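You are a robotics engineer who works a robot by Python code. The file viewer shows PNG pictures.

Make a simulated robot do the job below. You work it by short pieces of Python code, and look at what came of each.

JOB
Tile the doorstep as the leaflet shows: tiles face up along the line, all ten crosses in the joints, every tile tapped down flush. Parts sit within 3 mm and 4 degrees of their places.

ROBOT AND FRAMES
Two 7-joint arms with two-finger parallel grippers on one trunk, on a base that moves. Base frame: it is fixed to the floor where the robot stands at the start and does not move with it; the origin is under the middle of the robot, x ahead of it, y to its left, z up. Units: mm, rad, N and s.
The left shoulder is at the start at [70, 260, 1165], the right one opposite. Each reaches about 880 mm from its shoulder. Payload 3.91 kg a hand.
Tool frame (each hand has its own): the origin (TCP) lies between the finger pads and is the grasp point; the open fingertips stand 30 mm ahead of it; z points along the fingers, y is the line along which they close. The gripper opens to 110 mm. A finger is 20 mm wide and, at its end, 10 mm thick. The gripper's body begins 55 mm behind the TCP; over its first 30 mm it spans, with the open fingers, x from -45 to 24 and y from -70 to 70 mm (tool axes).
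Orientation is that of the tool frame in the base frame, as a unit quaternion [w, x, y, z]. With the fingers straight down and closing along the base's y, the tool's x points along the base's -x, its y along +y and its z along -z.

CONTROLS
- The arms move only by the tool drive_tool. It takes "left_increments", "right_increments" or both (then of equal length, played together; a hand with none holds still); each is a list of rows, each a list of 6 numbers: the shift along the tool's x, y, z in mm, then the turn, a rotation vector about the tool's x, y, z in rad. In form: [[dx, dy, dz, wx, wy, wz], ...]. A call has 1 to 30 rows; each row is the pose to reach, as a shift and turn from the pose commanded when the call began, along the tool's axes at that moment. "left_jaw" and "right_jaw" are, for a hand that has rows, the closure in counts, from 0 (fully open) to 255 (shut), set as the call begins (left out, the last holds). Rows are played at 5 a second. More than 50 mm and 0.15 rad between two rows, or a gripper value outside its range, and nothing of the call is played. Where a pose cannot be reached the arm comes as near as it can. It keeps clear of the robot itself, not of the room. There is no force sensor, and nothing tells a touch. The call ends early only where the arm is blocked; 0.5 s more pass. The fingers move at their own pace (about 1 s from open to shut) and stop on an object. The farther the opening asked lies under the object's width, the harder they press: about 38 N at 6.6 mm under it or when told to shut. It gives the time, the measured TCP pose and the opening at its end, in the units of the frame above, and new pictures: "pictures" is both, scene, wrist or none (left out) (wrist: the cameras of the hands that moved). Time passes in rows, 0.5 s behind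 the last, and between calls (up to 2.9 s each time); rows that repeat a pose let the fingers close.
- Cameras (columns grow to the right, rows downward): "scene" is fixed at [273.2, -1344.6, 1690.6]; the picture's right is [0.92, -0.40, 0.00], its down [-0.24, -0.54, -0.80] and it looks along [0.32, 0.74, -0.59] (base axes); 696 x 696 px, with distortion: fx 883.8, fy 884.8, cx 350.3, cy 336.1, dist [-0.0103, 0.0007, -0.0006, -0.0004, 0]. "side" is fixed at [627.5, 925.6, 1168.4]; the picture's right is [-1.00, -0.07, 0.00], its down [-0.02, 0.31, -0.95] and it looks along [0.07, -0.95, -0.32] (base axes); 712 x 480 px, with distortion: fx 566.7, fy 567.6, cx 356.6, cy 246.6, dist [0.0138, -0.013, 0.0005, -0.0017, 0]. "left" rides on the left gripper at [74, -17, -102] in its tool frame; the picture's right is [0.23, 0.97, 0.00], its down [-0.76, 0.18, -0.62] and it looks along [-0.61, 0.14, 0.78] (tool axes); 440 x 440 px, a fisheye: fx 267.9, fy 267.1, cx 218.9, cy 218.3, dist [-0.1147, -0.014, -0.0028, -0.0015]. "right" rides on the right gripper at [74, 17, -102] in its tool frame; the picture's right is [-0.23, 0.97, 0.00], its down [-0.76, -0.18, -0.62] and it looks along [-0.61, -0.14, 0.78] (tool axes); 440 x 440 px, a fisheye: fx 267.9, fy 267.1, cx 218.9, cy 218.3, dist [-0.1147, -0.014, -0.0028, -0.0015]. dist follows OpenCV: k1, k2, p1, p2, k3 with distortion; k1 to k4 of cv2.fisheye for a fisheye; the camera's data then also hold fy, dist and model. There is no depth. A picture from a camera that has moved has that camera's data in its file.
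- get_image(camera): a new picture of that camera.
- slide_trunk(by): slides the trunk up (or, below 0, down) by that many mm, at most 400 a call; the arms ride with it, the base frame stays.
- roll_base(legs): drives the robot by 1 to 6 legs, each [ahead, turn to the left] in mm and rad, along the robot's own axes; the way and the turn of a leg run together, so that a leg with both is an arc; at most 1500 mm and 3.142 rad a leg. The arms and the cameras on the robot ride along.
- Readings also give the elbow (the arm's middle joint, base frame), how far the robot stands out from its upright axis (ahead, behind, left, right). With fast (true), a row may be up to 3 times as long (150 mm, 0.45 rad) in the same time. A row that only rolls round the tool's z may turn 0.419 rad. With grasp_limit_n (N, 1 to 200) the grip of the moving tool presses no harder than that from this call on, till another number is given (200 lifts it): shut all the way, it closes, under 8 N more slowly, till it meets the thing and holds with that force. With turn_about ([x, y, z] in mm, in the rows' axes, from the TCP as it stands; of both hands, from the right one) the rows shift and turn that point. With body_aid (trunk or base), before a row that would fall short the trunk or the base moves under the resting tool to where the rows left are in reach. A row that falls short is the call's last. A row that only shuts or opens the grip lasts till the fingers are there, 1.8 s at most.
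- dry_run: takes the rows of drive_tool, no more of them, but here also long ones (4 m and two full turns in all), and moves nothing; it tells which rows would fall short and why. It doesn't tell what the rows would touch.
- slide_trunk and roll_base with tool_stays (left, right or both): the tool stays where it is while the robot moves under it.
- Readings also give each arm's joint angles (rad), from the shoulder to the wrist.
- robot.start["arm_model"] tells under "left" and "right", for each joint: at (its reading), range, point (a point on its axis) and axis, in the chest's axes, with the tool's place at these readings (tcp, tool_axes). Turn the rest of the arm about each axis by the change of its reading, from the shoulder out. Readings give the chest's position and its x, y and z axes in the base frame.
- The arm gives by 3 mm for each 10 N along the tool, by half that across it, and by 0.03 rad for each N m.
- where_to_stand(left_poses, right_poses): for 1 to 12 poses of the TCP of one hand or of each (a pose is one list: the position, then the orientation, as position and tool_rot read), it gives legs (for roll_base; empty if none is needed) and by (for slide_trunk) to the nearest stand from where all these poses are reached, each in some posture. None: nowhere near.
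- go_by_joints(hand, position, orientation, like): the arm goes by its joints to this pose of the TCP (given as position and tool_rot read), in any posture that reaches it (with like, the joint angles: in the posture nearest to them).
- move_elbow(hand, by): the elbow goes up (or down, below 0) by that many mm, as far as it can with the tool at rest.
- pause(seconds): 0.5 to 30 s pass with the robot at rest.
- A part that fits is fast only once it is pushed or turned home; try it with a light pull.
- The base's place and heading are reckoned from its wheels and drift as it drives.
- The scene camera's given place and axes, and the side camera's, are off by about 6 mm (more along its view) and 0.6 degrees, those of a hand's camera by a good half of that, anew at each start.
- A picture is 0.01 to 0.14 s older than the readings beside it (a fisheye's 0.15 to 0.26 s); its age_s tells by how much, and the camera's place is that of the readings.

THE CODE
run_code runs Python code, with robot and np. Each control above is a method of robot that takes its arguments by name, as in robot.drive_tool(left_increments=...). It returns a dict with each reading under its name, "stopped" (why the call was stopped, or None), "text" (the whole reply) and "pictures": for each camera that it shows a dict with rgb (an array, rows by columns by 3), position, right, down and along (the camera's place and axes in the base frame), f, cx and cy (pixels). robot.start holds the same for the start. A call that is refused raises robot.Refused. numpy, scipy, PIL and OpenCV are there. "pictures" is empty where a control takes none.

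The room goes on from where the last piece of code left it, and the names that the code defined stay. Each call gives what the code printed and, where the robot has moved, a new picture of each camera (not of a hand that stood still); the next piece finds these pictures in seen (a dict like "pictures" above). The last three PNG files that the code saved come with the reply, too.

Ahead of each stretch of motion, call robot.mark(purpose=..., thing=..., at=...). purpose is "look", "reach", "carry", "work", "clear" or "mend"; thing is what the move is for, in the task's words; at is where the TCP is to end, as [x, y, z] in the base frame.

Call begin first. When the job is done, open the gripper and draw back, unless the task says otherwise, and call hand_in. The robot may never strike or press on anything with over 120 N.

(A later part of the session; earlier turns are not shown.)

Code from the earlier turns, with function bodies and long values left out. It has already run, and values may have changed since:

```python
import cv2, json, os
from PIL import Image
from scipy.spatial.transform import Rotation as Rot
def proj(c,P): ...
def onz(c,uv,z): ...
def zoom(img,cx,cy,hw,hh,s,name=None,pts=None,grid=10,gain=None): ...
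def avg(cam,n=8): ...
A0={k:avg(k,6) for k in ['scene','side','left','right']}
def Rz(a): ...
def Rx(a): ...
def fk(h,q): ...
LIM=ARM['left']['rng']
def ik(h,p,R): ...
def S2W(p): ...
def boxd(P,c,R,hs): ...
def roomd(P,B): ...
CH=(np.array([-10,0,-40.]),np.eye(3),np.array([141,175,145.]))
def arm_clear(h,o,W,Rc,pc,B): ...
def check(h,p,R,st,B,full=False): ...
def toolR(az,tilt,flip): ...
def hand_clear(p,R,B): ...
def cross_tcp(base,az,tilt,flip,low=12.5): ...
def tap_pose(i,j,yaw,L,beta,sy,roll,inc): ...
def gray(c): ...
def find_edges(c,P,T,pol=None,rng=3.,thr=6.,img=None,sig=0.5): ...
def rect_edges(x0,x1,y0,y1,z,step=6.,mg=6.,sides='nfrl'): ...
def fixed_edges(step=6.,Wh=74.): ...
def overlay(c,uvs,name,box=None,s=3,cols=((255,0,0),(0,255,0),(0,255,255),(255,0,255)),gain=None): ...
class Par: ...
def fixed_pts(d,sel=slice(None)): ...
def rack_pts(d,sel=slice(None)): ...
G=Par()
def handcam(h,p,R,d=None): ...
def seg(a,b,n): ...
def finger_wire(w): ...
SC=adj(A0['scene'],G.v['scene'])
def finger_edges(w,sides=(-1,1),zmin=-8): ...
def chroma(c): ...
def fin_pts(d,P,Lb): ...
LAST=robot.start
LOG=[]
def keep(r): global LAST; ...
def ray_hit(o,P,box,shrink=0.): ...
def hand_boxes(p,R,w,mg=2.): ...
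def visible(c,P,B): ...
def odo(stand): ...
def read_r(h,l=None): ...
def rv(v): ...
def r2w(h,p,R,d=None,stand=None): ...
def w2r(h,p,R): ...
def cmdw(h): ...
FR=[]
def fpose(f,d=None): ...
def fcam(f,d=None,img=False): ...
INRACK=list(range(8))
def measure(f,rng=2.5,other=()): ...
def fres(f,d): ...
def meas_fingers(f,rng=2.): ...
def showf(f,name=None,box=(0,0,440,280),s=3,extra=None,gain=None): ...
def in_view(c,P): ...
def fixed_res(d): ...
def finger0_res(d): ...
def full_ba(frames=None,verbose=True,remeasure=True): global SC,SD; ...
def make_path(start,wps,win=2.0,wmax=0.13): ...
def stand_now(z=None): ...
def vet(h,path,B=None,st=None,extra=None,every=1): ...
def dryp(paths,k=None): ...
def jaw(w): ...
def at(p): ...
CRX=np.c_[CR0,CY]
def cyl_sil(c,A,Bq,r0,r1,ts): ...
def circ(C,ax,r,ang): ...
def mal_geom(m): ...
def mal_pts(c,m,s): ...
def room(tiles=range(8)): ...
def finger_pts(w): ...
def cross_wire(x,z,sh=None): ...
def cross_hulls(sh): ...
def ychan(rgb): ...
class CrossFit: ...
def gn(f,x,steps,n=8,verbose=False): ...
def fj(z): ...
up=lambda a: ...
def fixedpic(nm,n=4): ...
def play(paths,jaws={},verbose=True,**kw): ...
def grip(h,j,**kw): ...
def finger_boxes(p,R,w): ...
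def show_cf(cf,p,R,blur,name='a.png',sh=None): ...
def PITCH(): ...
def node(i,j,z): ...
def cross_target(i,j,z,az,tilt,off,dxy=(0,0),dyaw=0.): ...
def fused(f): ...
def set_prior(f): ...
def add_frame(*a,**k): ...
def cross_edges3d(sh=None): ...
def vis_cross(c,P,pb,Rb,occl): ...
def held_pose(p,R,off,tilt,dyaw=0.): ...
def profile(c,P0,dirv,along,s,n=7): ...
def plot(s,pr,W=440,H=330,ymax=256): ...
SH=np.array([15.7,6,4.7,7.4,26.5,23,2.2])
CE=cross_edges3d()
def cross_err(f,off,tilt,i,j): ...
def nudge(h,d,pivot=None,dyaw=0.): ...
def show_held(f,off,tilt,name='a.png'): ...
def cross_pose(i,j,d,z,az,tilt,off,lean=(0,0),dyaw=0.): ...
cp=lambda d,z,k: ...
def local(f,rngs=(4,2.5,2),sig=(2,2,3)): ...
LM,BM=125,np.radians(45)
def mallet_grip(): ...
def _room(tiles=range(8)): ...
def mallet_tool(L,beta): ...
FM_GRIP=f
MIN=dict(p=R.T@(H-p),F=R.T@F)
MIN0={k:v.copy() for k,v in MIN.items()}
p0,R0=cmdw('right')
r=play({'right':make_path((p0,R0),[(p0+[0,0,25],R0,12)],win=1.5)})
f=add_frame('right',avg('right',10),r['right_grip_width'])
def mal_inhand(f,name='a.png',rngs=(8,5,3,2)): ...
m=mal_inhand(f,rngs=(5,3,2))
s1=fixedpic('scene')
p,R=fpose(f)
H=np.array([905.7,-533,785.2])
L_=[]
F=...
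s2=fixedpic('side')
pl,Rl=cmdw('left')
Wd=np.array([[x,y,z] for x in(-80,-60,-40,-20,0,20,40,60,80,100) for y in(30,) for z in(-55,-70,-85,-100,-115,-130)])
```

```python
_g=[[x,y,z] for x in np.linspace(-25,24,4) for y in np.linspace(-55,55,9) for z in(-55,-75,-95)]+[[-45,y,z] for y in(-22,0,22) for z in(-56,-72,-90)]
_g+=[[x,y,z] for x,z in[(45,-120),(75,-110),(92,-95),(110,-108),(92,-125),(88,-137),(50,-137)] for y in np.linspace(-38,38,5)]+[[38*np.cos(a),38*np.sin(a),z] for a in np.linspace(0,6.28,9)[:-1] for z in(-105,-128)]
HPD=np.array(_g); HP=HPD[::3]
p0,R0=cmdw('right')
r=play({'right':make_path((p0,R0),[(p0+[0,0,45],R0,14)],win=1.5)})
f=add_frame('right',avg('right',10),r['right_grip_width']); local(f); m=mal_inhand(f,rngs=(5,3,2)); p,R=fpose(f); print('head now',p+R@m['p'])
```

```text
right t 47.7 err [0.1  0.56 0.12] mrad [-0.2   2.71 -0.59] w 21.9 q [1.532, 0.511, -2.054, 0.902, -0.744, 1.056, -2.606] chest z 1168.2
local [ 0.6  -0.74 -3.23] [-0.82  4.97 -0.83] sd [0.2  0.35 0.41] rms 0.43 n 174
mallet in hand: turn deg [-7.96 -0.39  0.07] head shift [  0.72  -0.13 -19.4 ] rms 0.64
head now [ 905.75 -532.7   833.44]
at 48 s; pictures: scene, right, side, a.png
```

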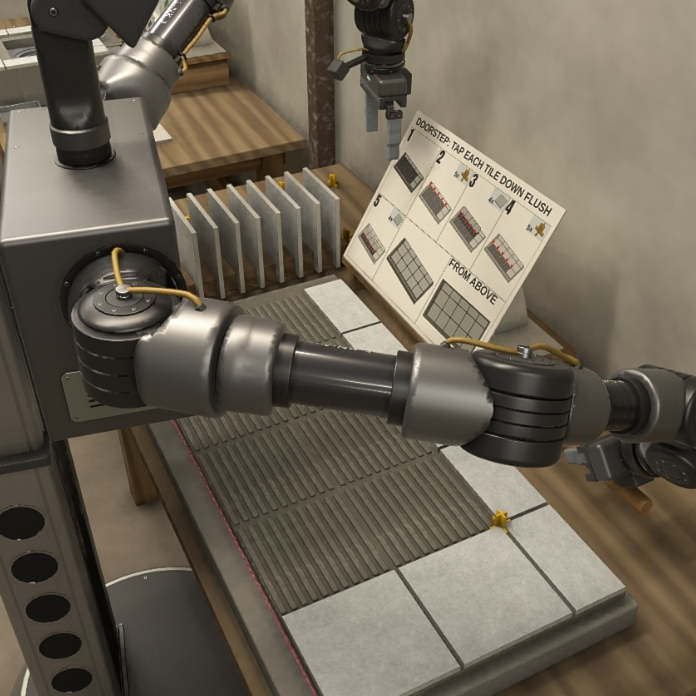

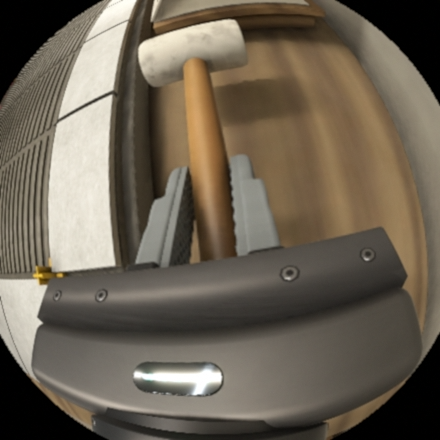

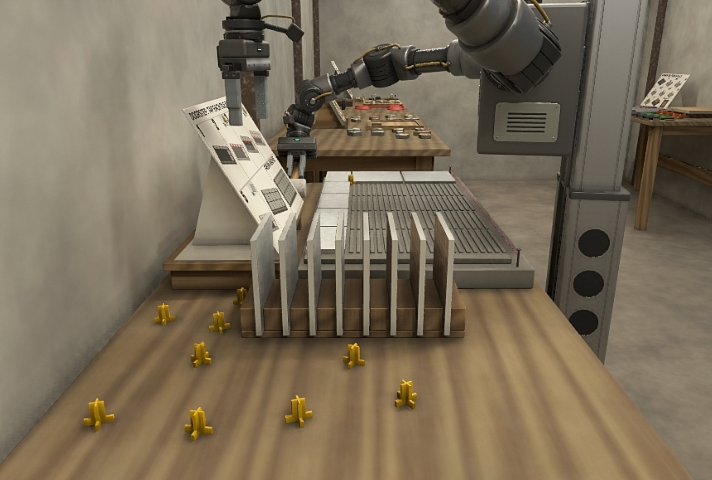

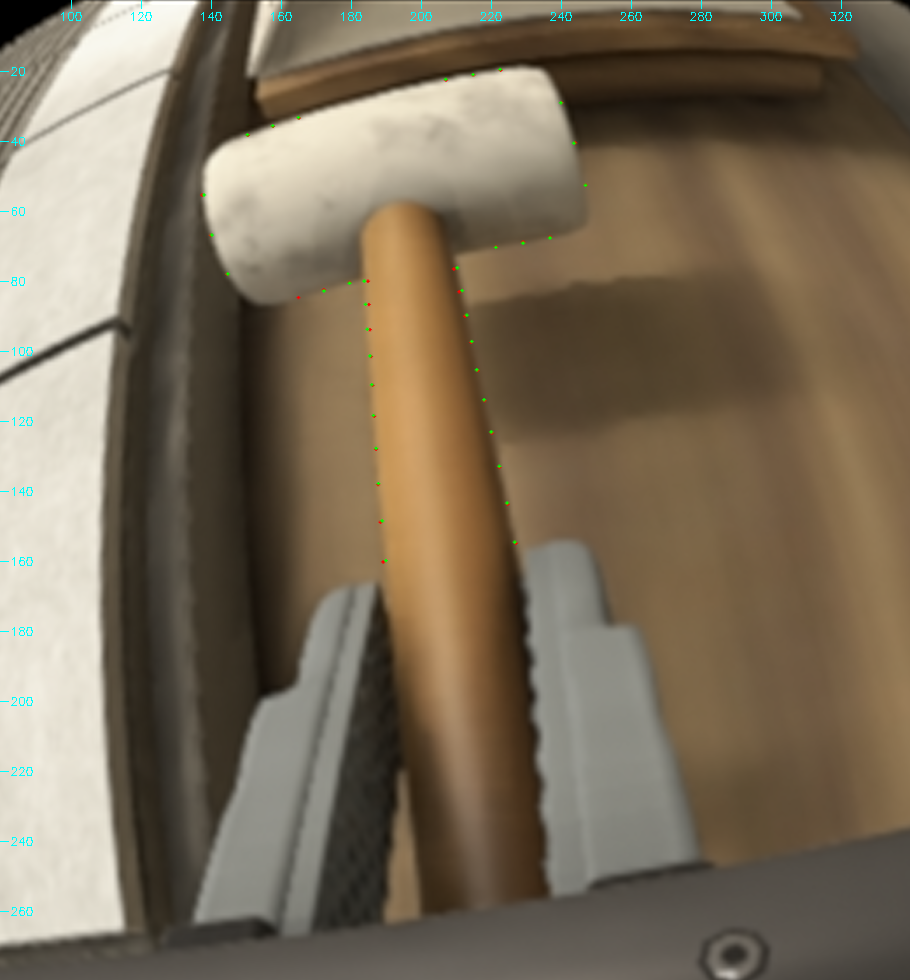

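```python
MIN=m
def mal_pose(head,yaw,inc,roll=np.pi/2):
    "TCP pose for the head's middle at `head`, the handle pointing along yaw toward the head and raised by inc"
    my=np.array([np.cos(yaw)*np.cos(inc),np.sin(yaw)*np.cos(inc),-np.sin(inc)]); side=np.array([-np.sin(yaw),np.cos(yaw),0]); up=np.cross(my,side)
    mz=np.sin(roll)*side+np.cos(roll)*up; F=np.c_[np.cross(my,mz),my,mz]; R=F@MIN['F'].T; return np.asarray(head,float)-R@MIN['p'],R
def mal_cloud():
    P=[[sx*40,25*np.cos(a),25*np.sin(a)] for sx in(-1,1) for a in np.linspace(0,6.28,13)[:-1]]+[[11*np.cos(a),-t,11*np.sin(a)] for t in(80,160,250) for a in(0,1.57,3.14,4.71)]
    return np.array(P)@MIN['F'].T+MIN['p']
s=stand_now(); r2=lambda p:Rz(s[2])@np.array(p,float)+[s[0],s[1],0]
for hd in[(330,-480,980),(300,-450,980),(280,-500,1000)]:
    for yw in(30,50,70,90):
        p,R=mal_pose(r2(hd),np.radians(yw)+s[2],0.05); o=check('right',p,R,s,room(),True); print(hd,yw,np.round(o[0],2),o[1])
stM=(185,-420,-0.4,1165)
for z in(1165,1300):
  for i in(0,1):
    for j in range(4):
        print(z,i,j,[(a,round(float(check('right',*mal_pose(S2W([-77.6-155.3*i,77.6+155.3*j,866]),np.radians(a),0.17),(*stM[:3],z),room(range(4)))),2)) for a in(30,45,60,75,90,105)])
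```

```text
(330, -480, 980) 30 0.12 [-1.    0.15  1.26  2.39 -0.51  0.24  2.56]
(330, -480, 980) 50 0.39 [-0.76  0.41  1.44  2.06 -1.02  0.56  2.46]
(330, -480, 980) 70 0.32 [ 1.74  2.24 -2.13  1.77 -0.    1.02  2.68]
(330, -480, 980) 90 0.41 [ 1.98  1.94 -2.16  1.39 -0.66  1.37  2.23]
(300, -450, 980) 30 0.06 [-1.05  0.02  1.27  2.45 -0.51  0.32  2.53]
(300, -450, 980) 50 0.36 [-0.76  0.3   1.53  2.15 -1.09  0.6   2.46]
(300, -450, 980) 70 0.3 [-0.83  0.65  1.34  1.82 -1.17  0.86  2.24]
(300, -450, 980) 90 0.49 [ 2.05  2.06 -2.08  1.53 -0.95  1.27  2.07]
(280, -500, 1000) 30 0.19 [-0.95  0.09  1.53  2.33 -0.73  0.42  2.62]
(280, -500, 1000) 50 0.31 [-0.85  0.41  1.58  1.99 -1.09  0.7   2.44]
(280, -500, 1000) 70 0.25 [ 1.63  2.31 -2.06  1.72  0.07  1.15  2.75]
(280, -500, 1000) 90 0.51 [ 1.69  2.01 -2.03  1.42 -0.29  1.5   2.48]
1165 0 0 [(30, 0.16), (45, 0.23), (60, 0.35), (75, 0.31), (90, 0.39), (105, 0.5)]
1165 0 1 [(30, 0.08), (45, 0.23), (60, 0.29), (75, 0.3), (90, 0.31), (105, 0.31)]
1165 0 2 [(30, -0.28), (45, -0.05), (60, 0.21), (75, 0.14), (90, 0.3), (105, 0.31)]
1165 0 3 [(30, -1.0), (45, -1.0), (60, -0.2), (75, 0.07), (90, 0.25), (105, 0.31)]
1165 1 0 [(30, -1.0), (45, -1.0), (60, 0.1), (75, 0.3), (90, 0.51), (105, 0.5)]
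1165 1 1 [(30, 0.03), (45, -1.0), (60, -1.0), (75, 0.07), (90, 0.26), (105, 0.31)]
1165 1 2 [(30, -0.05), (45, 0.05), (60, 0.09), (75, 0.11), (90, 0.21), (105, 0.31)]
1165 1 3 [(30, -1.0), (45, -0.18), (60, -0.03), (75, 0.08), (90, 0.2), (105, 0.24)]
1300 0 0 [(30, 0.51), (45, 0.46), (60, 0.35), (75, 0.31), (90, 0.39), (105, 0.13)]
1300 0 1 [(30, 0.22), (45, 0.46), (60, 0.35), (75, 0.31), (90, 0.31), (105, 0.31)]
1300 0 2 [(30, -0.19), (45, 0.06), (60, 0.27), (75, 0.31), (90, 0.31), (105, 0.31)]
1300 0 3 [(30, -1.0), (45, -1.0), (60, -0.15), (75, 0.01), (90, 0.13), (105, 0.13)]
1300 1 0 [(30, 0.39), (45, 0.43), (60, 0.53), (75, 0.7), (90, 0.51), (105, 0.5)]
1300 1 1 [(30, 0.42), (45, 0.43), (60, 0.43), (75, 0.5), (90, 0.46), (105, 0.31)]
1300 1 2 [(30, 0.03), (45, 0.27), (60, 0.47), (75, 0.53), (90, 0.46), (105, 0.31)]
1300 1 3 [(30, -1.0), (45, -0.14), (60, 0.06), (75, 0.19), (90, 0.25), (105, 0.25)]
at 48 s; pictures: none, as the robot has not moved
```

```python
for z in(1165,1300):
  for i in(0,1):
    for j in range(4):
        o=[(a,check('right',*mal_pose(S2W([-77.6-155.3*i,77.6+155.3*j,866]),np.radians(a),0.17,-np.pi/2),(*stM[:3],z),room(range(4)),True)) for a in(-30,-15,0,15,30,45,60)]
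        b=max(o,key=lambda x:x[1][0]); print(z,i,j,[(a,round(float(v[0]),2)) for a,v in o],b[1][1])
for hd in[(380,-480,980),(330,-520,980),(400,-550,980)]:
    for yw in(-40,-20,0,20):
        p,R=mal_pose(r2(hd),np.radians(yw)+s[2],0.05,-np.pi/2); o=check('right',p,R,s,room(),True); print(hd,yw,np.round(o[0],2),o[1])
```

```text
1165 0 0 [(-30, 0.21), (-15, 0.17), (0, 0.25), (15, 0.33), (30, 0.3), (45, 0.4), (60, 0.5)] [ 1.36  0.55 -2.06  1.16  0.15  1.41 -0.35]
1165 0 1 [(-30, -0.04), (-15, 0.27), (0, 0.23), (15, 0.31), (30, 0.3), (45, 0.3), (60, 0.3)] [ 0.07  0.18 -0.39  2.2  -1.02 -0.34 -0.82]
1165 0 2 [(-30, -1.0), (-15, -0.15), (0, 0.1), (15, 0.25), (30, 0.27), (45, 0.3), (60, 0.3)] [ 1.37  0.18 -2.24  1.83  0.44  0.17 -0.28]
1165 0 3 [(-30, -1.0), (-15, -1.0), (0, -0.3), (15, 0.03), (30, 0.21), (45, 0.3), (60, 0.3)] [ 1.13 -0.09 -1.95  1.68  0.15 -0.02 -0.36]
1165 1 0 [(-30, -1.0), (-15, -1.0), (0, -1.0), (15, 0.13), (30, 0.34), (45, 0.49), (60, 0.5)] [ 1.39  0.92 -2.02  1.71 -0.36  1.18 -0.84]
1165 1 1 [(-30, 0.05), (-15, 0.06), (0, -1.0), (15, -1.0), (30, 0.1), (45, 0.3), (60, 0.3)] [ 0.22  0.6  -0.45  2.22 -1.17  0.32 -0.75]
1165 1 2 [(-30, -0.16), (-15, 0.08), (0, 0.1), (15, 0.1), (30, 0.12), (45, 0.24), (60, 0.3)] [ 1.33  0.34 -2.23  2.08  0.22  0.3  -0.51]
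1165 1 3 [(-30, -1.0), (-15, -0.28), (0, -0.09), (15, 0.05), (30, 0.1), (45, 0.18), (60, 0.3)] [ 1.29 -0.1  -2.25  1.95  0.36  0.01 -0.39]
1300 0 0 [(-30, 0.49), (-15, 0.5), (0, 0.44), (15, 0.33), (30, 0.3), (45, 0.4), (60, 0.06)] [ 0.59  0.56 -1.94  1.91  0.95 -0.25 -0.95]
1300 0 1 [(-30, 0.08), (-15, 0.36), (0, 0.44), (15, 0.33), (30, 0.3), (45, 0.3), (60, 0.3)] [ 0.68  0.36 -2.1   1.86  0.88 -0.28 -0.93]
1300 0 2 [(-30, -0.34), (-15, -0.06), (0, 0.17), (15, 0.33), (30, 0.3), (45, 0.3), (60, 0.3)] [ 0.62  0.17 -1.94  1.72  0.51 -0.22 -0.89]
1300 0 3 [(-30, -1.0), (-15, -1.0), (0, -0.25), (15, -0.08), (30, 0.07), (45, 0.16), (60, 0.13)] [ 0.95 -0.18 -2.19  1.28  0.36  0.23 -0.41]
1300 1 0 [(-30, 0.43), (-15, 0.4), (0, 0.44), (15, 0.56), (30, 0.65), (45, 0.49), (60, 0.5)] [ 0.75  1.04 -1.82  1.81  0.07  0.7  -0.87]
1300 1 1 [(-30, 0.3), (-15, 0.5), (0, 0.43), (15, 0.44), (30, 0.54), (45, 0.41), (60, 0.3)] [-0.11  0.58 -0.57  1.98 -0.88  0.2  -1.22]
1300 1 2 [(-30, -0.12), (-15, 0.15), (0, 0.38), (15, 0.52), (30, 0.53), (45, 0.41), (60, 0.3)] [-0.05  0.41 -1.03  1.98 -0.51 -0.08 -1.3 ]
1300 1 3 [(-30, -1.0), (-15, -0.28), (0, -0.04), (15, 0.13), (30, 0.23), (45, 0.25), (60, 0.27)] [ 0.88 -0.   -2.1   1.59  0.07  0.29 -0.69]
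(380, -480, 980) -40 -1 None
(380, -480, 980) -20 0.06 [ 1.63  2.49 -2.42  2.46  0.22  0.37 -0.67]
(380, -480, 980) 0 0.35 [ 0.76  1.97 -2.21  2.11  1.09  0.79 -0.37]
(380, -480, 980) 20 0.46 [ 1.59  2.11 -2.11  1.79 -0.07  1.29 -0.56]
(330, -520, 980) -40 -1 None
(330, -520, 980) -20 0.18 [-0.92  0.2   1.39  2.33 -0.88  0.62 -0.58]
(330, -520, 980) 0 0.27 [ 1.33  2.3  -2.29  1.99  0.51  1.05 -0.39]
(330, -520, 980) 20 0.44 [ 1.72  2.13 -1.97  1.58 -1.02  1.45 -1.26]
(400, -550, 980) -40 -1 None
(400, -550, 980) -20 0.26 [-0.58  0.34  1.43  2.25 -1.17  0.45 -0.56]
(400, -550, 980) 0 0.36 [ 1.54  2.21 -2.2   1.89  0.29  0.98 -0.35]
(400, -550, 980) 20 0.5 [ 1.84  1.97 -2.06  1.42 -0.88  1.46 -1.1 ]
at 48 s; pictures: none, as the robot has not moved
```

```python
pp,Rp=mal_pose(r2((380,-500,980)),np.radians(15)+s[2],0.06,-np.pi/2); p0,R0=cmdw('right')
mid=R0@rv(Rot.from_matrix(R0.T@Rp).as_rotvec()*0.15)
path=make_path((p0,R0),[(p0+[-25,-25,60],mid,30,0.1),(pp,Rp,38,0.11)])
o=vet('right',path,extra=np.vstack([mal_cloud(),finger_pts(22)])); dryp({'right':path}); print(o[:,0].round(2))
```

```text
right 22 rows: joint margin 0.43, chest 129, arm-room 140, hand-room 70, load-room 35, q7 -2.52..-0.43 max q7 step 0.68
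dry: every row is in reach
[0.47 0.49 0.56 0.62 0.67 0.74 0.77 0.81 0.88 0.92 0.91 0.87 0.83 0.8  0.77 0.75 0.73 0.66 0.55 0.45 0.44 0.43 0.43]
at 48 s; pictures: scene, side
```

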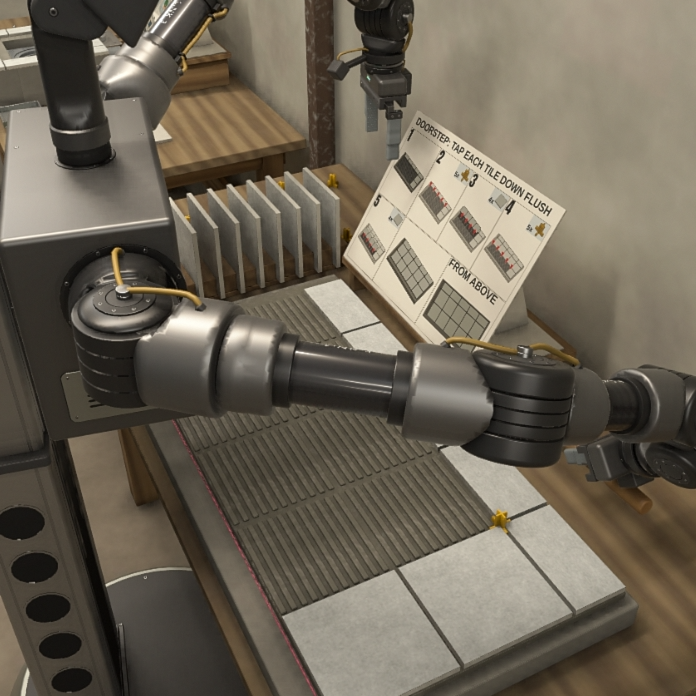

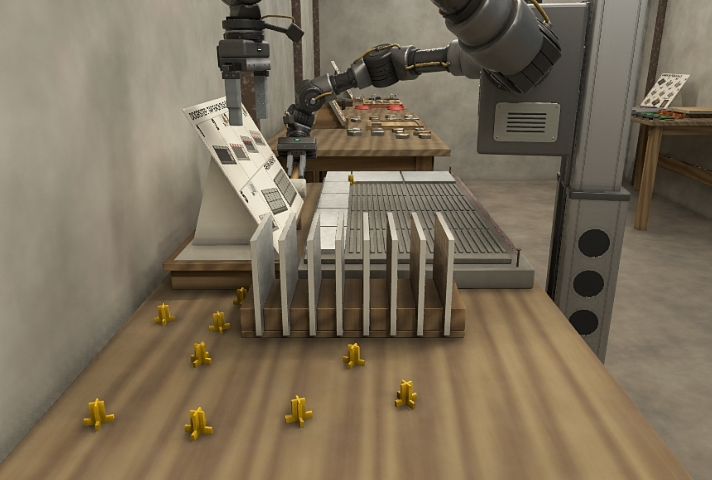

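```python
robot.mark(purpose='carry',thing='mallet',at=at(pp))
r=play({'right':path})
fpk=add_frame('right',avg('right',10),r['right_grip_width']); m=mal_inhand(fpk,rngs=(4,3,2))
def ortho(c,x0,x1,y0,y1,z,s=6,name=None,gain=1):
    "picture of the plane z in step axes: +x up, +y left"
    X,Y=np.meshgrid(np.arange(x1,x0,-1/s),np.arange(y1,y0,-1/s),indexing='ij'); P=S2W(np.c_[X.ravel(),Y.ravel(),np.full(X.size,z)]); uv=proj(c,P).astype(np.float32)
    im=cv2.remap(c['rgb'].astype(np.float32),uv[:,0].reshape(X.shape),uv[:,1].reshape(X.shape),cv2.INTER_CUBIC); im[~in_view(c,P).reshape(X.shape)]=0
    im=np.clip(im*gain,0,255).astype(np.uint8).copy(); st=5 if s>=6 else(10 if s>=3 else 25)
    for x in range(int(np.ceil(x0/st))*st,int(x1),st): v=int((x1-x)*s); cv2.line(im,(0,v),(8,v),(0,255,255),1); cv2.putText(im,str(x),(10,v+4),0,0.36,(0,255,255),1)
    for y in range(int(np.ceil(y0/st))*st,int(y1),st): u=int((y1-y)*s); cv2.line(im,(u,0),(u,8),(0,255,255),1); cv2.putText(im,str(y),(u-10,20),0,0.36,(0,255,255),1)
    if name: Image.fromarray(im).save(name)
    return im
ortho(fcam(FR[6],img=True),-70,15,0,175,814.5,7,'b.png',1.4)
ortho(SC|{'rgb':A0['scene']['rgb']},-330,20,-20,330,814.5,3.4,'c.png',1.5);
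```

```text
right t 52.6 err [-1.56  0.38 -1.34] mrad [ 8.14 10.91  0.44] w 21.9 q [0.754, 1.84, -2.117, 1.698, 1.388, 1.063, 0.119] chest z 1167.7
mallet in hand: turn deg [-7.56 -1.01 -0.67] head shift [  2.36  -1.05 -18.86] rms 1.02
at 53 s; pictures: scene, right, side, a.png, b.png, c.png
```

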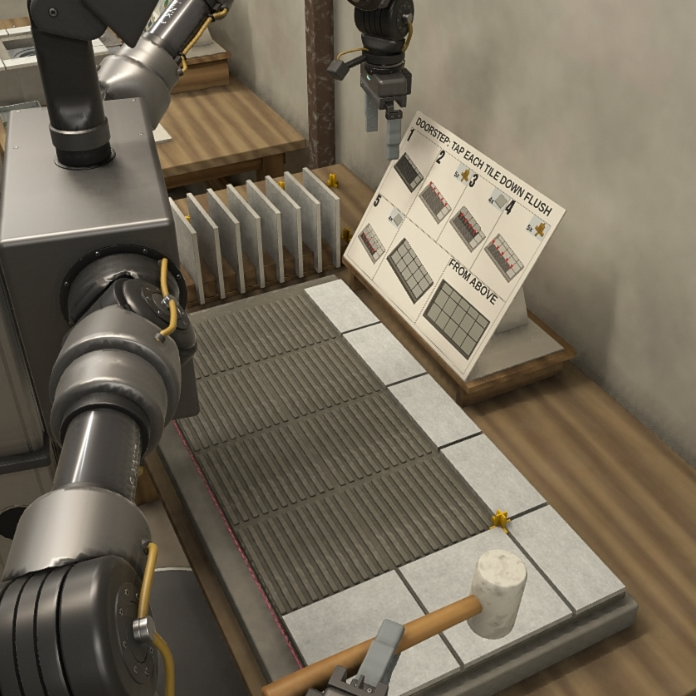

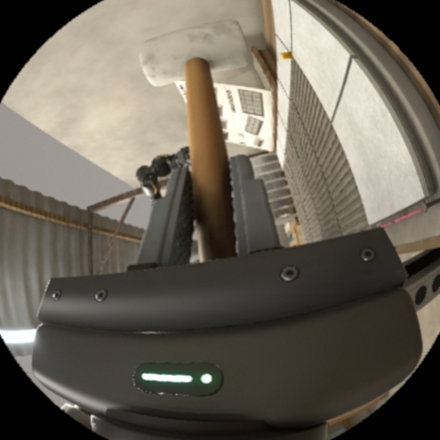

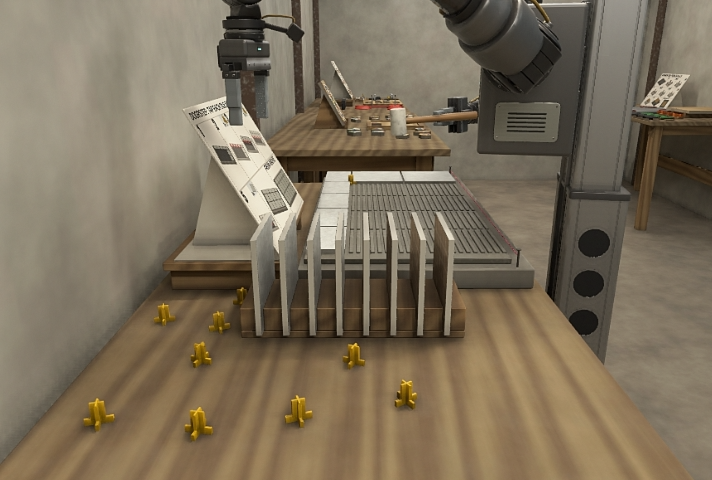

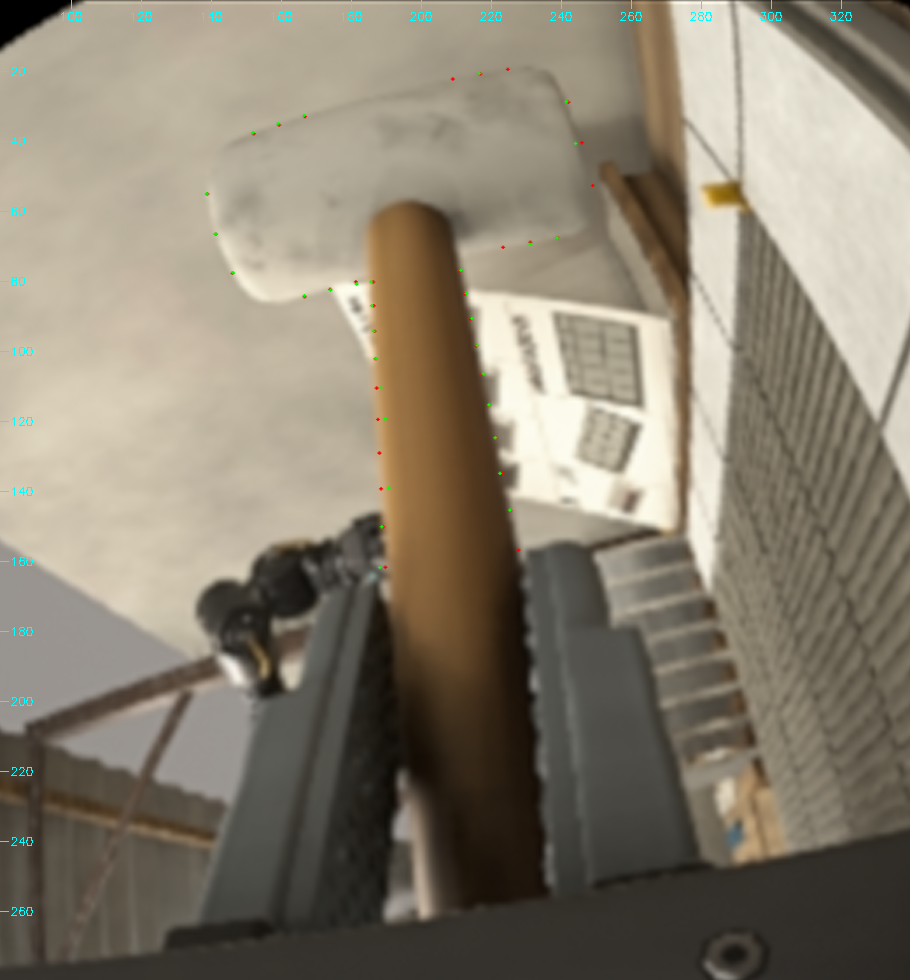

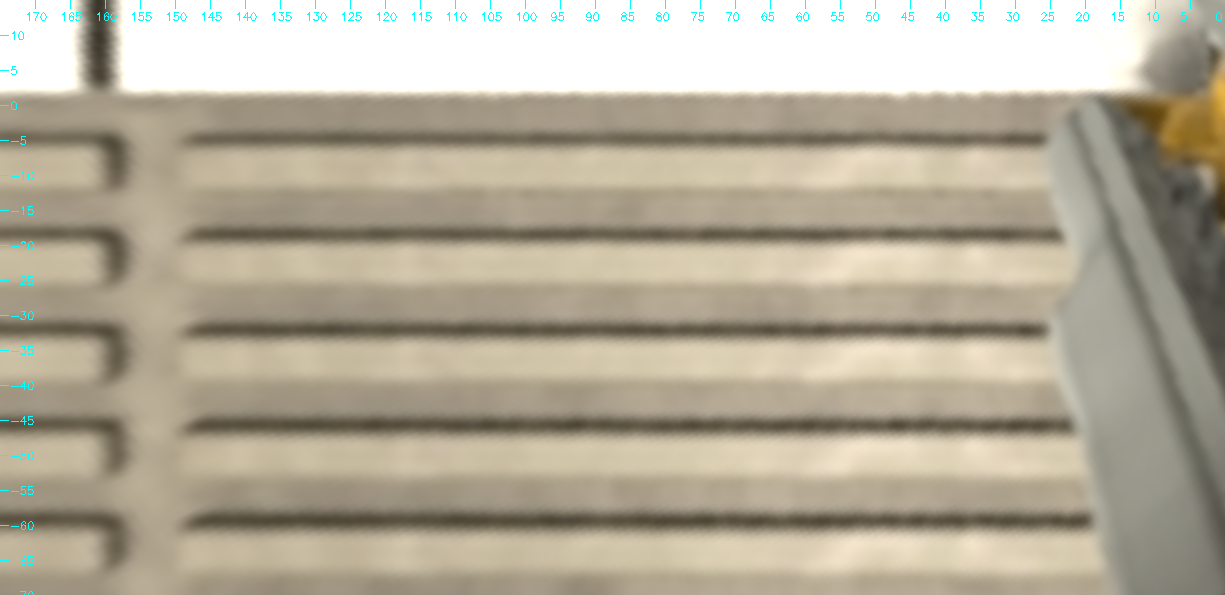

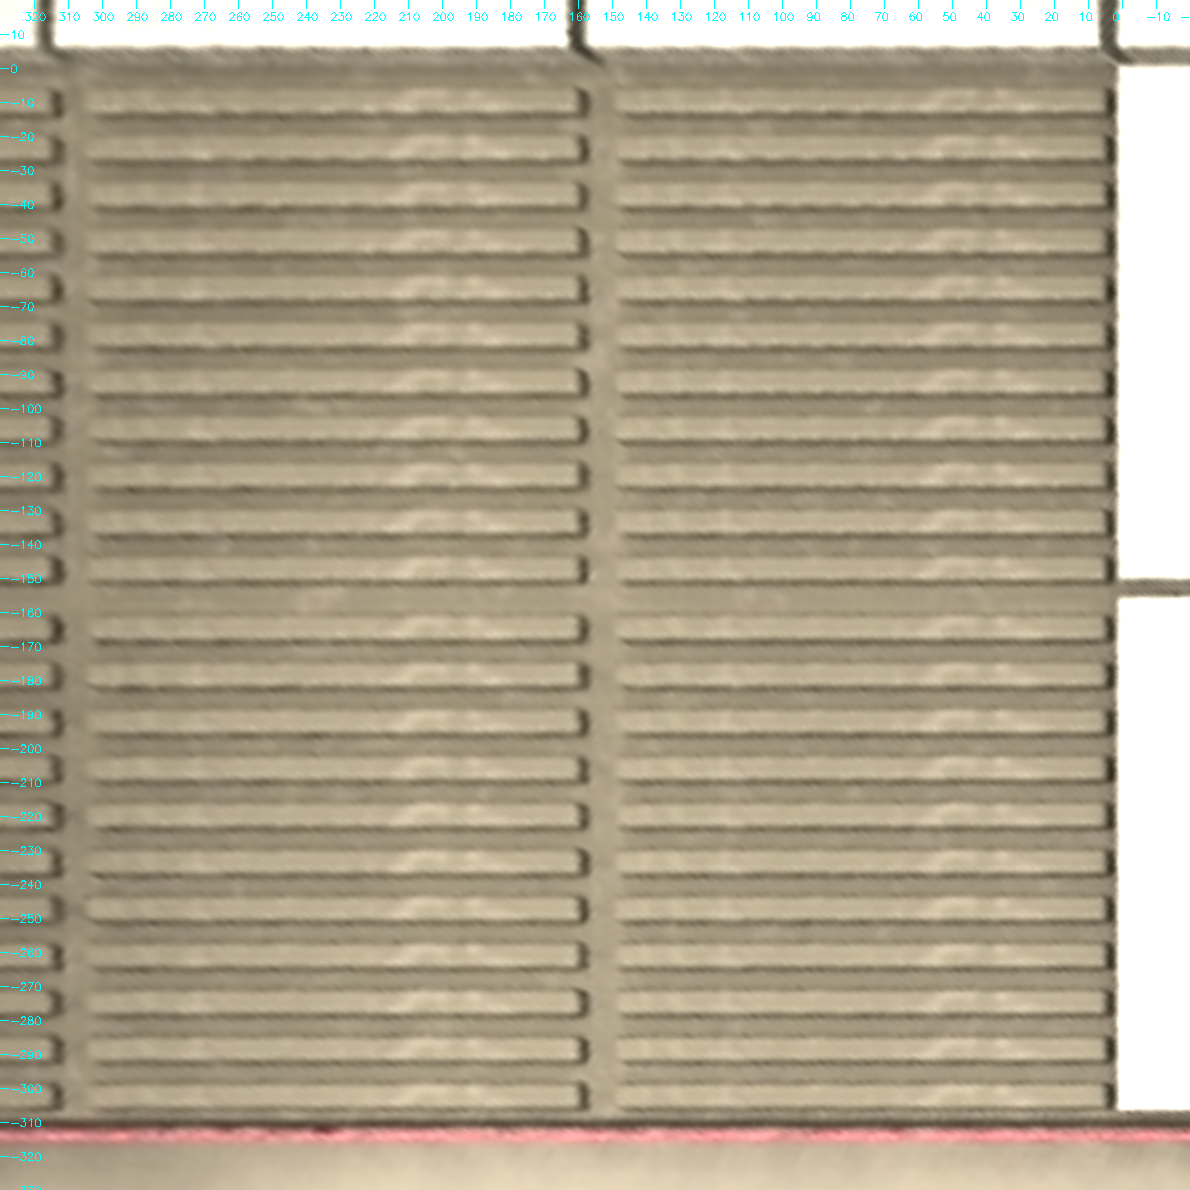

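```python
MIN=m if False else MIN
ZT=760.8; ZBED=811.5
def azpath(pa,aa,ta,pb,ab,tb,n=4,v=44,lift=0.,flip=1):
    "waypoints from one (place, azimuth, tilt) to another, the azimuth running as given"
    return [(pa+(pb-pa)*s+[0,0,lift*np.sin(np.pi*s)],toolR(aa+(ab-aa)*s,ta+(tb-ta)*s,flip),v) for s in np.linspace(0,1,n+1)[1:]]
def az_tilt(R): return np.arctan2(R[1,0],R[0,0]) if abs(R[2,0])<0.99 else 0, np.arccos(-R[2,2])
TL_=np.radians(38); azg=CRX[0,2]+np.pi/4
pg,Rg=cross_tcp([*CRX[0,:2],ZT],azg,TL_,1,11.5); p0,R0=cmdw('left'); a0,t0_=az_tilt(R0); print(np.degrees(a0))
a0=a0%(2*np.pi)
wps=[(p0+[-25,70,0],toolR(a0+0.9,0,1)),(np.array([850,110,1060.]),toolR(a0+2.0,0.05,1)),(np.array([880,220,1000.]),toolR(a0+3.1,0.25,1)),(pg+[-15,-25,100],toolR(azg+2*np.pi-0.2,TL_*0.9,1)),(pg+[0,0,32],Rg,30)]
path=make_path((p0,R0),wps,wmax=0.145)
o=vet('left',path,extra=finger_pts(60)); dryp({'left':path}); print(o[:,4].round(1),o[:,2].round())
print(check('left',pg,Rg,stand_now(),room(),True))
```

```text
172.61027516497649
left 34 rows: joint margin 0.18, chest 46, arm-room -58, hand-room 68, load-room 44, q7 2.53..-1.70 max q7 step 5.43
dry: left hand would fall short: row 3, 4, 5, 6, 7, 8, 9, 10, 11, 12 (row 3: joint 5, 7 at its end (1 is at the shoulder); short by 5.0 mm and 0.07 rad; another posture of the arm reaches the last pose; with body_aid the robot looks for a place from which the rows are in reach)
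[ 2.5  2.6 -2.8 -2.7 -2.6 -2.5 -2.4 -2.3 -2.1 -2.  -1.9 -1.7 -1.6 -1.5 -1.4 -1.2 -1.1 -1.  -0.9 -0.7 -0.6 -1.4 -1.3 -1.1 -1.   0.1  0.3  0.5  0.7  1.   1.1
 -1.8 -1.8 -1.7 -1.7] [164. 167. 170. 174. 176. 177. 179. 179. 178. 177. 178. 180. 183. 186. 186. 187. 188. 189. 191. 192. 193. 194. 195. 185. 164. 144. -45. -55. -57. -58. -55.
 -52. -47. -45. -45.]
(np.float64(0.2484017883272039), array([ 0.95,  1.01, -0.89,  0.7 , -0.8 , -0.72, -1.08]), np.float64(166.6351753716858), np.float64(64.09103185851114), np.float64(37.26026824908058))
at 53 s; pictures: scene, side
```

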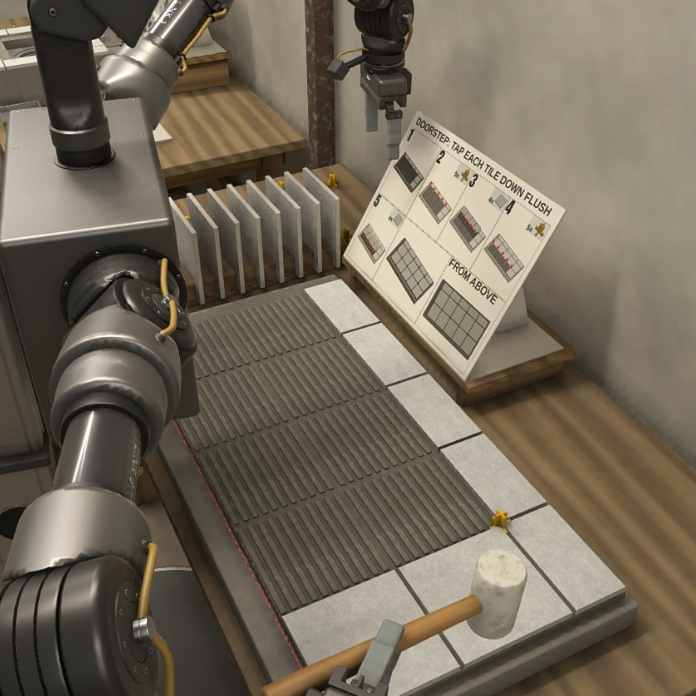

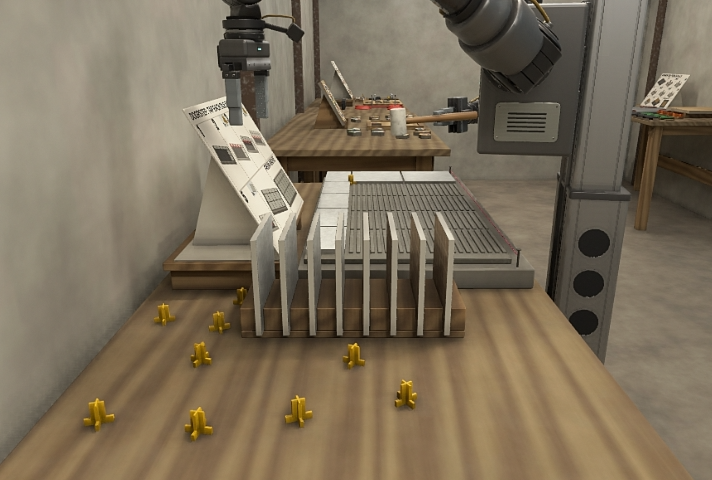

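```python
def postures(h,p,R,st=None,B=None,step=4):
    st=st or stand_now(); B=B or room(INRACK); Rc=Rz(st[2]); pc=np.array([st[0],st[1],st[3]]); pl=(p-pc)@Rc; Rl=Rc.T@R; o=ik(h,pl,Rl)
    if o is None: print('none'); return
    dc,dr=arm_clear(h,o,pl-190*Rl[:,2],Rc,pc,B)
    for k in range(0,len(o),step): print(o[k,:7],'elbow',(Rc@o[k,7:10]+pc).round(),'mg %.2f chest %.0f room %.0f'%(o[k,13],dc[k],dr[k]))
postures('left',pg,Rg)
wps=[(np.array([860,120,1065.]),toolR(a0-0.8,0.1,1)),(pg+[-25,-45,130],toolR(azg+0.1,TL_*0.9,1)),(pg+[0,0,32],Rg,30)]
path=make_path((p0,R0),wps,wmax=0.14)
o=vet('left',path,extra=finger_pts(60)); dryp({'left':path}); print(o[:,4].round(1),o[:,2].round())
```

```text
[ 0.95  1.01 -0.89  0.7  -0.8  -0.72 -1.08] elbow [ 649.  182. 1057.] mg 0.66 chest 167 room 64
[ 0.64  0.88 -0.12  0.82 -0.51 -1.06 -1.71] elbow [625. 166. 993.] mg 0.78 chest 157 room -2
[ 0.58  0.77  0.1   0.87 -0.22 -1.15 -2.11] elbow [625. 144. 963.] mg 0.84 chest 148 room -32
[ 0.59  0.68  0.22  0.88  0.07 -1.16 -2.47] elbow [634. 120. 947.] mg 0.54 chest 138 room -47
[ 0.65  0.6   0.32  0.85  0.36 -1.12 -2.84] elbow [654.  95. 944.] mg 0.17 chest 130 room -48
[ 0.92  0.44  0.8   0.7   0.8  -0.72  2.61] elbow [717.  48. 987.] mg 0.39 chest 121 room -8
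[1.55 0.54 2.51 0.88 0.15 0.18 0.94] elbow [ 758.   69. 1138.] mg 0.05 chest 138 room 55
[1.43 0.45 2.14 0.84 0.44 0.1  1.33] elbow [ 764.   47. 1107.] mg 0.43 chest 131 room 62
[ 1.23  0.4   1.62  0.73  0.73 -0.14  1.84] elbow [ 755.   37. 1058.] mg 0.70 chest 126 room 56
left 20 rows: joint margin 0.15, chest 135, arm-room -47, hand-room 68, load-room 44, q7 2.45..-1.70 max q7 step 3.05
dry: every row is in reach
[ 2.4  2.3  2.8  2.7  2.5  2.3  2.1  2.   1.9  1.7  1.6  1.5  1.4  1.4  1.3  1.4  1.5 -1.6 -1.7 -1.7 -1.7] [163. 162. 160. 158. 161. 162. 160. 154. 147. 141. 136. 120. 106. -33. -37. -41. -45. -47. -46. -45. -45.]
at 53 s; pictures: scene, side
```

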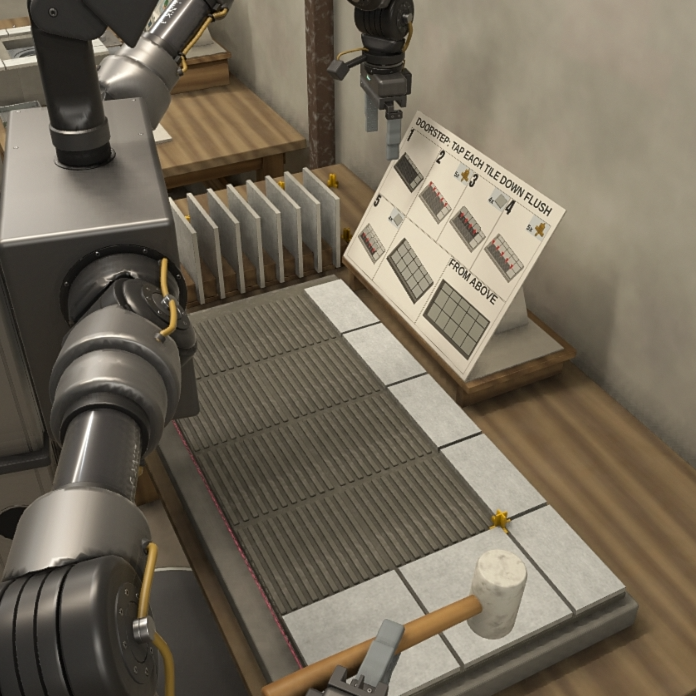

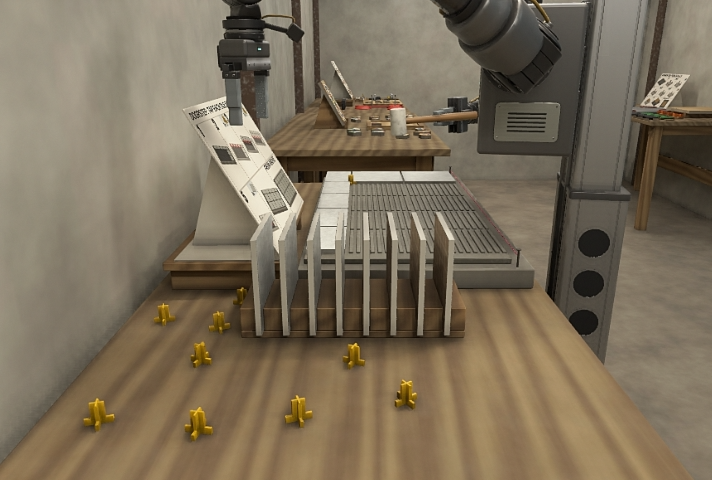

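```python
QMID=LIM.mean(1)
def track(h,q,poses_chest,Wq=None,kn=0.,sub=2,wrot=300.,qpref=None):
    q=np.array(q,float); Wq=np.ones(7) if Wq is None else np.array(Wq,float); out=[];errs=[]; p0,R0,_,_=fk(h,q)
    for p1,R1 in poses_chest:
        a=Rot.from_matrix(R0.T@R1).as_rotvec()
        for s in range(1,sub+1):
            pt=p0+(p1-p0)*s/sub; Rt=R0@rv(a*s/sub)
            for it in range(4):
                p,R,P,A=fk(h,q); e=np.r_[pt-p,wrot*Rot.from_matrix(Rt@R.T).as_rotvec()]; J=np.vstack([np.cross(A,p-P).T,wrot*A.T]); w=Wq.copy()
                for _ in range(3):
                    Ji=(J*w).T@np.linalg.inv((J*w)@J.T+4*np.eye(6)); dq=Ji@e
                    if kn and it==0: dq=dq+(np.eye(7)-Ji@J)@(kn*(w>0)*((QMID if qpref is None else qpref)-q))
                    hit=((q+dq<LIM[:,0]+0.006)&(dq<0))|((q+dq>LIM[:,1]-0.006)&(dq>0)); hit&=w>0
                    if not hit.any(): break
                    w[hit]=0
                q=np.clip(q+np.clip(dq,-.3,.3),LIM[:,0]+0.005,LIM[:,1]-0.005)
        p,R,P,A=fk(h,q); out.append(q.copy()); errs.append([np.linalg.norm(p1-p),np.linalg.norm(Rot.from_matrix(R1@R.T).as_rotvec())]); p0,R0=p1,R1
    return np.array(out),np.array(errs)
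# past big moves of the right arm: replay as straight lines
seqs=[]
for a,b in zip(LOG[:-1],LOG[1:]):
    d=np.linalg.norm(a['cmd']['right'][0]-b['cmd']['right'][0])
    if d>100:
        pth=make_path(a['cmd']['right'],[(*b['cmd']['right'],44)]); seqs.append((a['right_joint angles'],[(p-[0,0,1165],R) for p,R in pth],b['right_joint angles']))
for kn in(0,0.01,0.03,0.1):
    print(kn,[ (track('right',q0,ps,kn=kn)[0][-1]-q1).round(2).tolist() for q0,ps,q1 in seqs])
postures('left',pg,Rg,step=1)
```

```text
0 [[-0.12, 0.01, 0.27, -0.04, -0.16, -0.14, -0.15], [0.03, 0.0, -0.05, -0.0, 0.03, 0.0, -0.01], [0.01, 0.01, -0.0, 0.03, 0.01, -0.01, 0.02], [-0.11, -0.01, 0.07, -0.01, 0.06, -0.03, 0.02]]
0.01 [[-0.15, 0.01, 0.35, -0.06, -0.2, -0.18, -0.19], [-0.06, 0.01, 0.07, -0.0, -0.03, -0.0, -0.02], [0.01, 0.01, 0.01, 0.01, -0.03, -0.01, -0.02], [-0.12, -0.01, 0.08, -0.01, 0.07, -0.03, 0.02]]
0.03 [[-0.18, 0.01, 0.43, -0.07, -0.23, -0.23, -0.23], [-0.2, 0.02, 0.28, -0.01, -0.13, -0.02, -0.03], [0.0, -0.0, 0.02, -0.01, -0.06, -0.01, -0.05], [-0.09, -0.01, 0.06, -0.0, 0.05, -0.02, 0.01]]
0.1 [[-0.2, 0.01, 0.48, -0.08, -0.25, -0.26, -0.26], [-0.47, -0.01, 0.68, -0.02, -0.33, -0.06, -0.06], [0.01, 0.02, -0.01, 0.04, 0.04, -0.01, 0.04], [-0.12, -0.01, 0.08, -0.01, 0.07, -0.03, 0.02]]
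[ 0.95  1.01 -0.89  0.7  -0.8  -0.72 -1.08] elbow [ 649.  182. 1057.] mg 0.66 chest 167 room 64
[ 0.81  0.97 -0.55  0.73 -0.73 -0.87 -1.31] elbow [ 638.  180. 1033.] mg 0.70 chest 165 room 40
[ 0.73  0.94 -0.35  0.77 -0.66 -0.96 -1.46] elbow [ 631.  176. 1017.] mg 0.73 chest 162 room 23
[ 0.67  0.91 -0.22  0.79 -0.58 -1.02 -1.59] elbow [ 627.  171. 1004.] mg 0.76 chest 160 room 9
[ 0.64  0.88 -0.12  0.82 -0.51 -1.06 -1.71] elbow [625. 166. 993.] mg 0.78 chest 157 room -2
[ 0.61  0.85 -0.05  0.84 -0.44 -1.09 -1.82] elbow [624. 161. 983.] mg 0.80 chest 155 room -11
[ 0.6   0.82  0.01  0.85 -0.36 -1.12 -1.92] elbow [623. 155. 975.] mg 0.82 chest 152 room -19
[ 0.59  0.8   0.06  0.86 -0.29 -1.13 -2.01] elbow [624. 150. 969.] mg 0.83 chest 150 room -26
[ 0.58  0.77  0.1   0.87 -0.22 -1.15 -2.11] elbow [625. 144. 963.] mg 0.84 chest 148 room -32
[ 0.58  0.75  0.14  0.88 -0.15 -1.16 -2.2 ] elbow [626. 138. 958.] mg 0.80 chest 145 room -37
[ 0.58  0.73  0.17  0.88 -0.07 -1.16 -2.29] elbow [628. 132. 953.] mg 0.71 chest 143 room -41
[ 0.58  0.71  0.19  0.89  0.   -1.16 -2.38] elbow [631. 126. 950.] mg 0.63 chest 141 room -44
[ 0.59  0.68  0.22  0.88  0.07 -1.16 -2.47] elbow [634. 120. 947.] mg 0.54 chest 138 room -47
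[ 0.6   0.66  0.24  0.88  0.15 -1.16 -2.56] elbow [638. 114. 945.] mg 0.45 chest 136 room -48
[ 0.61  0.64  0.27  0.87  0.22 -1.15 -2.65] elbow [643. 108. 944.] mg 0.36 chest 134 room -48
[ 0.63  0.62  0.29  0.86  0.29 -1.13 -2.74] elbow [648. 102. 943.] mg 0.26 chest 132 room -46
[ 0.65  0.6   0.32  0.85  0.36 -1.12 -2.84] elbow [654.  95. 944.] mg 0.17 chest 130 room -48
[ 0.67  0.58  0.35  0.84  0.44 -1.09 -2.94] elbow [660.  88. 945.] mg 0.06 chest 128 room -49
[ 0.77  0.51  0.52  0.77  0.66 -0.96  2.99] elbow [687.  66. 958.] mg 0.01 chest 123 room -34
[ 0.83  0.48  0.62  0.73  0.73 -0.87  2.84] elbow [700.  57. 968.] mg 0.17 chest 121 room -25
[ 0.92  0.44  0.8   0.7   0.8  -0.72  2.61] elbow [717.  48. 987.] mg 0.39 chest 121 room -8
[ 1.34  0.99 -1.88  0.7  -0.8  -0.29 -0.53] elbow [ 680.  170. 1107.] mg 0.66 chest 165 room 74
[ 1.46  0.94 -2.26  0.73 -0.73 -0.14 -0.31] elbow [ 692.  161. 1124.] mg 0.31 chest 163 room 74
[ 1.52  0.9  -2.5   0.77 -0.66 -0.05 -0.15] elbow [ 701.  153. 1134.] mg 0.07 chest 161 room 69
[1.55 0.54 2.51 0.88 0.15 0.18 0.94] elbow [ 758.   69. 1138.] mg 0.05 chest 138 room 55
[1.52 0.51 2.42 0.87 0.22 0.17 1.04] elbow [ 760.   63. 1132.] mg 0.14 chest 137 room 57
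[1.49 0.49 2.33 0.86 0.29 0.15 1.13] elbow [ 762.   57. 1125.] mg 0.23 chest 135 room 58
[1.46 0.47 2.24 0.85 0.36 0.13 1.23] elbow [ 763.   51. 1116.] mg 0.33 chest 133 room 60
[1.43 0.45 2.14 0.84 0.44 0.1  1.33] elbow [ 764.   47. 1107.] mg 0.43 chest 131 room 62
[1.39 0.43 2.03 0.82 0.51 0.06 1.43] elbow [ 763.   43. 1097.] mg 0.53 chest 130 room 64
[1.35 0.42 1.92 0.79 0.58 0.02 1.55] elbow [ 762.   40. 1086.] mg 0.65 chest 128 room 64
[ 1.3   0.41  1.78  0.77  0.66 -0.05  1.68] elbow [ 759.   38. 1073.] mg 0.73 chest 127 room 61
[ 1.23  0.4   1.62  0.73  0.73 -0.14  1.84] elbow [ 755.   37. 1058.] mg 0.70 chest 126 room 56
[ 1.15  0.4   1.38  0.7   0.8  -0.29  2.06] elbow [ 747.   37. 1037.] mg 0.66 chest 124 room 43
at 53 s; pictures: none, as the robot has not moved
```

```python
def vet(h,path,B=None,st=None,extra=None,q0=None,show=False,tag=''):
    B=B or room(INRACK); st=st or stand_now(); Rc=Rz(st[2]); pc=np.array([st[0],st[1],st[3]]); q0=LAST[h+'_joint angles'] if q0 is None else q0
    Q,E=track(h,q0,[((p-pc)@Rc,Rc.T@R) for p,R in path]); out=[]
    for q,(p,R),e in zip(Q,path,E):
        _,_,P,_=fk(h,q); o=np.r_[q,P[3],P[4],0][None]; dc,dr=arm_clear(h,o,P[5],Rc,pc,B); dh=boxd((HPD@R.T+p-pc)@Rc,*CH).min()
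        ex=(99,99) if extra is None else (roomd(extra@R.T+p,B).min(),boxd((extra@R.T+p-pc)@Rc,*CH).min())
        out.append([np.minimum(q-LIM[:,0],LIM[:,1]-q).min(),min(dc[0],dh,ex[1]),dr[0],hand_clear(p,R,B),ex[0],-e[0],-e[1]])
    o=np.array(out); m=o.min(0); k=o.argmin(0)
    print('%s%s %d rows: joint margin %.2f@%d, chest %.0f@%d, arm-room %.0f@%d, hand-room %.0f@%d, load-room %.0f@%d, miss %.1f mm %.3f rad'%(tag,h,len(path),*np.ravel(list(zip(m[:5],k[:5]))),-m[5],-m[6]),'end q',Q[-1].round(2),'max dq %.2f'%np.abs(np.diff(np.vstack([q0,Q]),axis=0)).max())
    if show: print(np.c_[Q,o])
    return Q,o
Q,o=vet('left',path,extra=finger_pts(60))
path2=make_path(path[-1],[(pg,Rg,12)]); vet('left',path2,q0=Q[-1]);
```

```text
left 20 rows: joint margin 0.01@2, chest 135@0, arm-room 85@19, hand-room 68@19, load-room 44@19, miss 0.0 mm 0.000 rad end q [ 1.64  0.93 -2.55  0.85 -0.7  -0.06 -0.15] max dq 0.21
left 5 rows: joint margin 0.01@0, chest 99@0, arm-room 68@4, hand-room 58@4, load-room 99@0, miss 0.0 mm 0.000 rad end q [ 1.53  0.89 -2.54  0.77 -0.64 -0.03 -0.12] max dq 0.04
at 53 s; pictures: none, as the robot has not moved
```

```python
robot.mark(purpose='reach',thing='cross',at=at(pg))
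r=play({'left':path},{'left':jaw(42)})
def look_cross(i,h='left'):
    f=add_frame(h,avg(h,6),LAST[h+'_grip_width']); measure(f,3); c=fcam(f,img=True); p,R=fpose(f)
    cf=CrossFit(c,[*CRX[i,:2],ZT+10],38,finger_boxes(p,R,f['w'])); yy=cf.y*(cf.y>0.35*cf.y.max()); V,U=np.mgrid[cf.box[1]:cf.box[3],cf.box[0]:cf.box[2]]
    x0=onz(c,[(yy*U).sum()/yy.sum(),(yy*V).sum()/yy.sum()],ZT+10)[0]
    x,e=gn(lambda x:cf.res(np.array([x[0],x[1],ZT]),Rz(x[2]),SH,1.5),[*x0[:2],CRX[i,2]],[.3,.3,.02],12); print('cross',i,x[:2],np.degrees(x[2]),'moved',x[:2]-CRX[i,:2],'rms %.1f'%e)
    ok=vis_cross(c,CE,np.array([*x[:2],ZT]),Rz(x[2]),[]); u,v=proj(c,[*x[:2],ZT+10])[0].round()
    overlay(c,[proj(c,CE[ok]@Rz(x[2]).T+[*x[:2],ZT]),proj(c,finger_wire(f['w'])@R.T+p)],'a.png',(u-75,v-45,u+75,v+75),6,gain=1); CRX[i]=x; return f
f=look_cross(0)
```

```text
left t 57.0 err [ 1.58 -0.31  0.2 ] mrad [ 1.21  0.61 -3.27] w 42.2 q [1.501, 1.004, -2.11, 0.796, -0.822, -0.234, -0.414] chest z 1170.8
cross 0 [965.32 382.21] 19.516670989459318 moved [0.02 0.21] rms 3.3
at 57 s; pictures: scene, left, side, a.png
```

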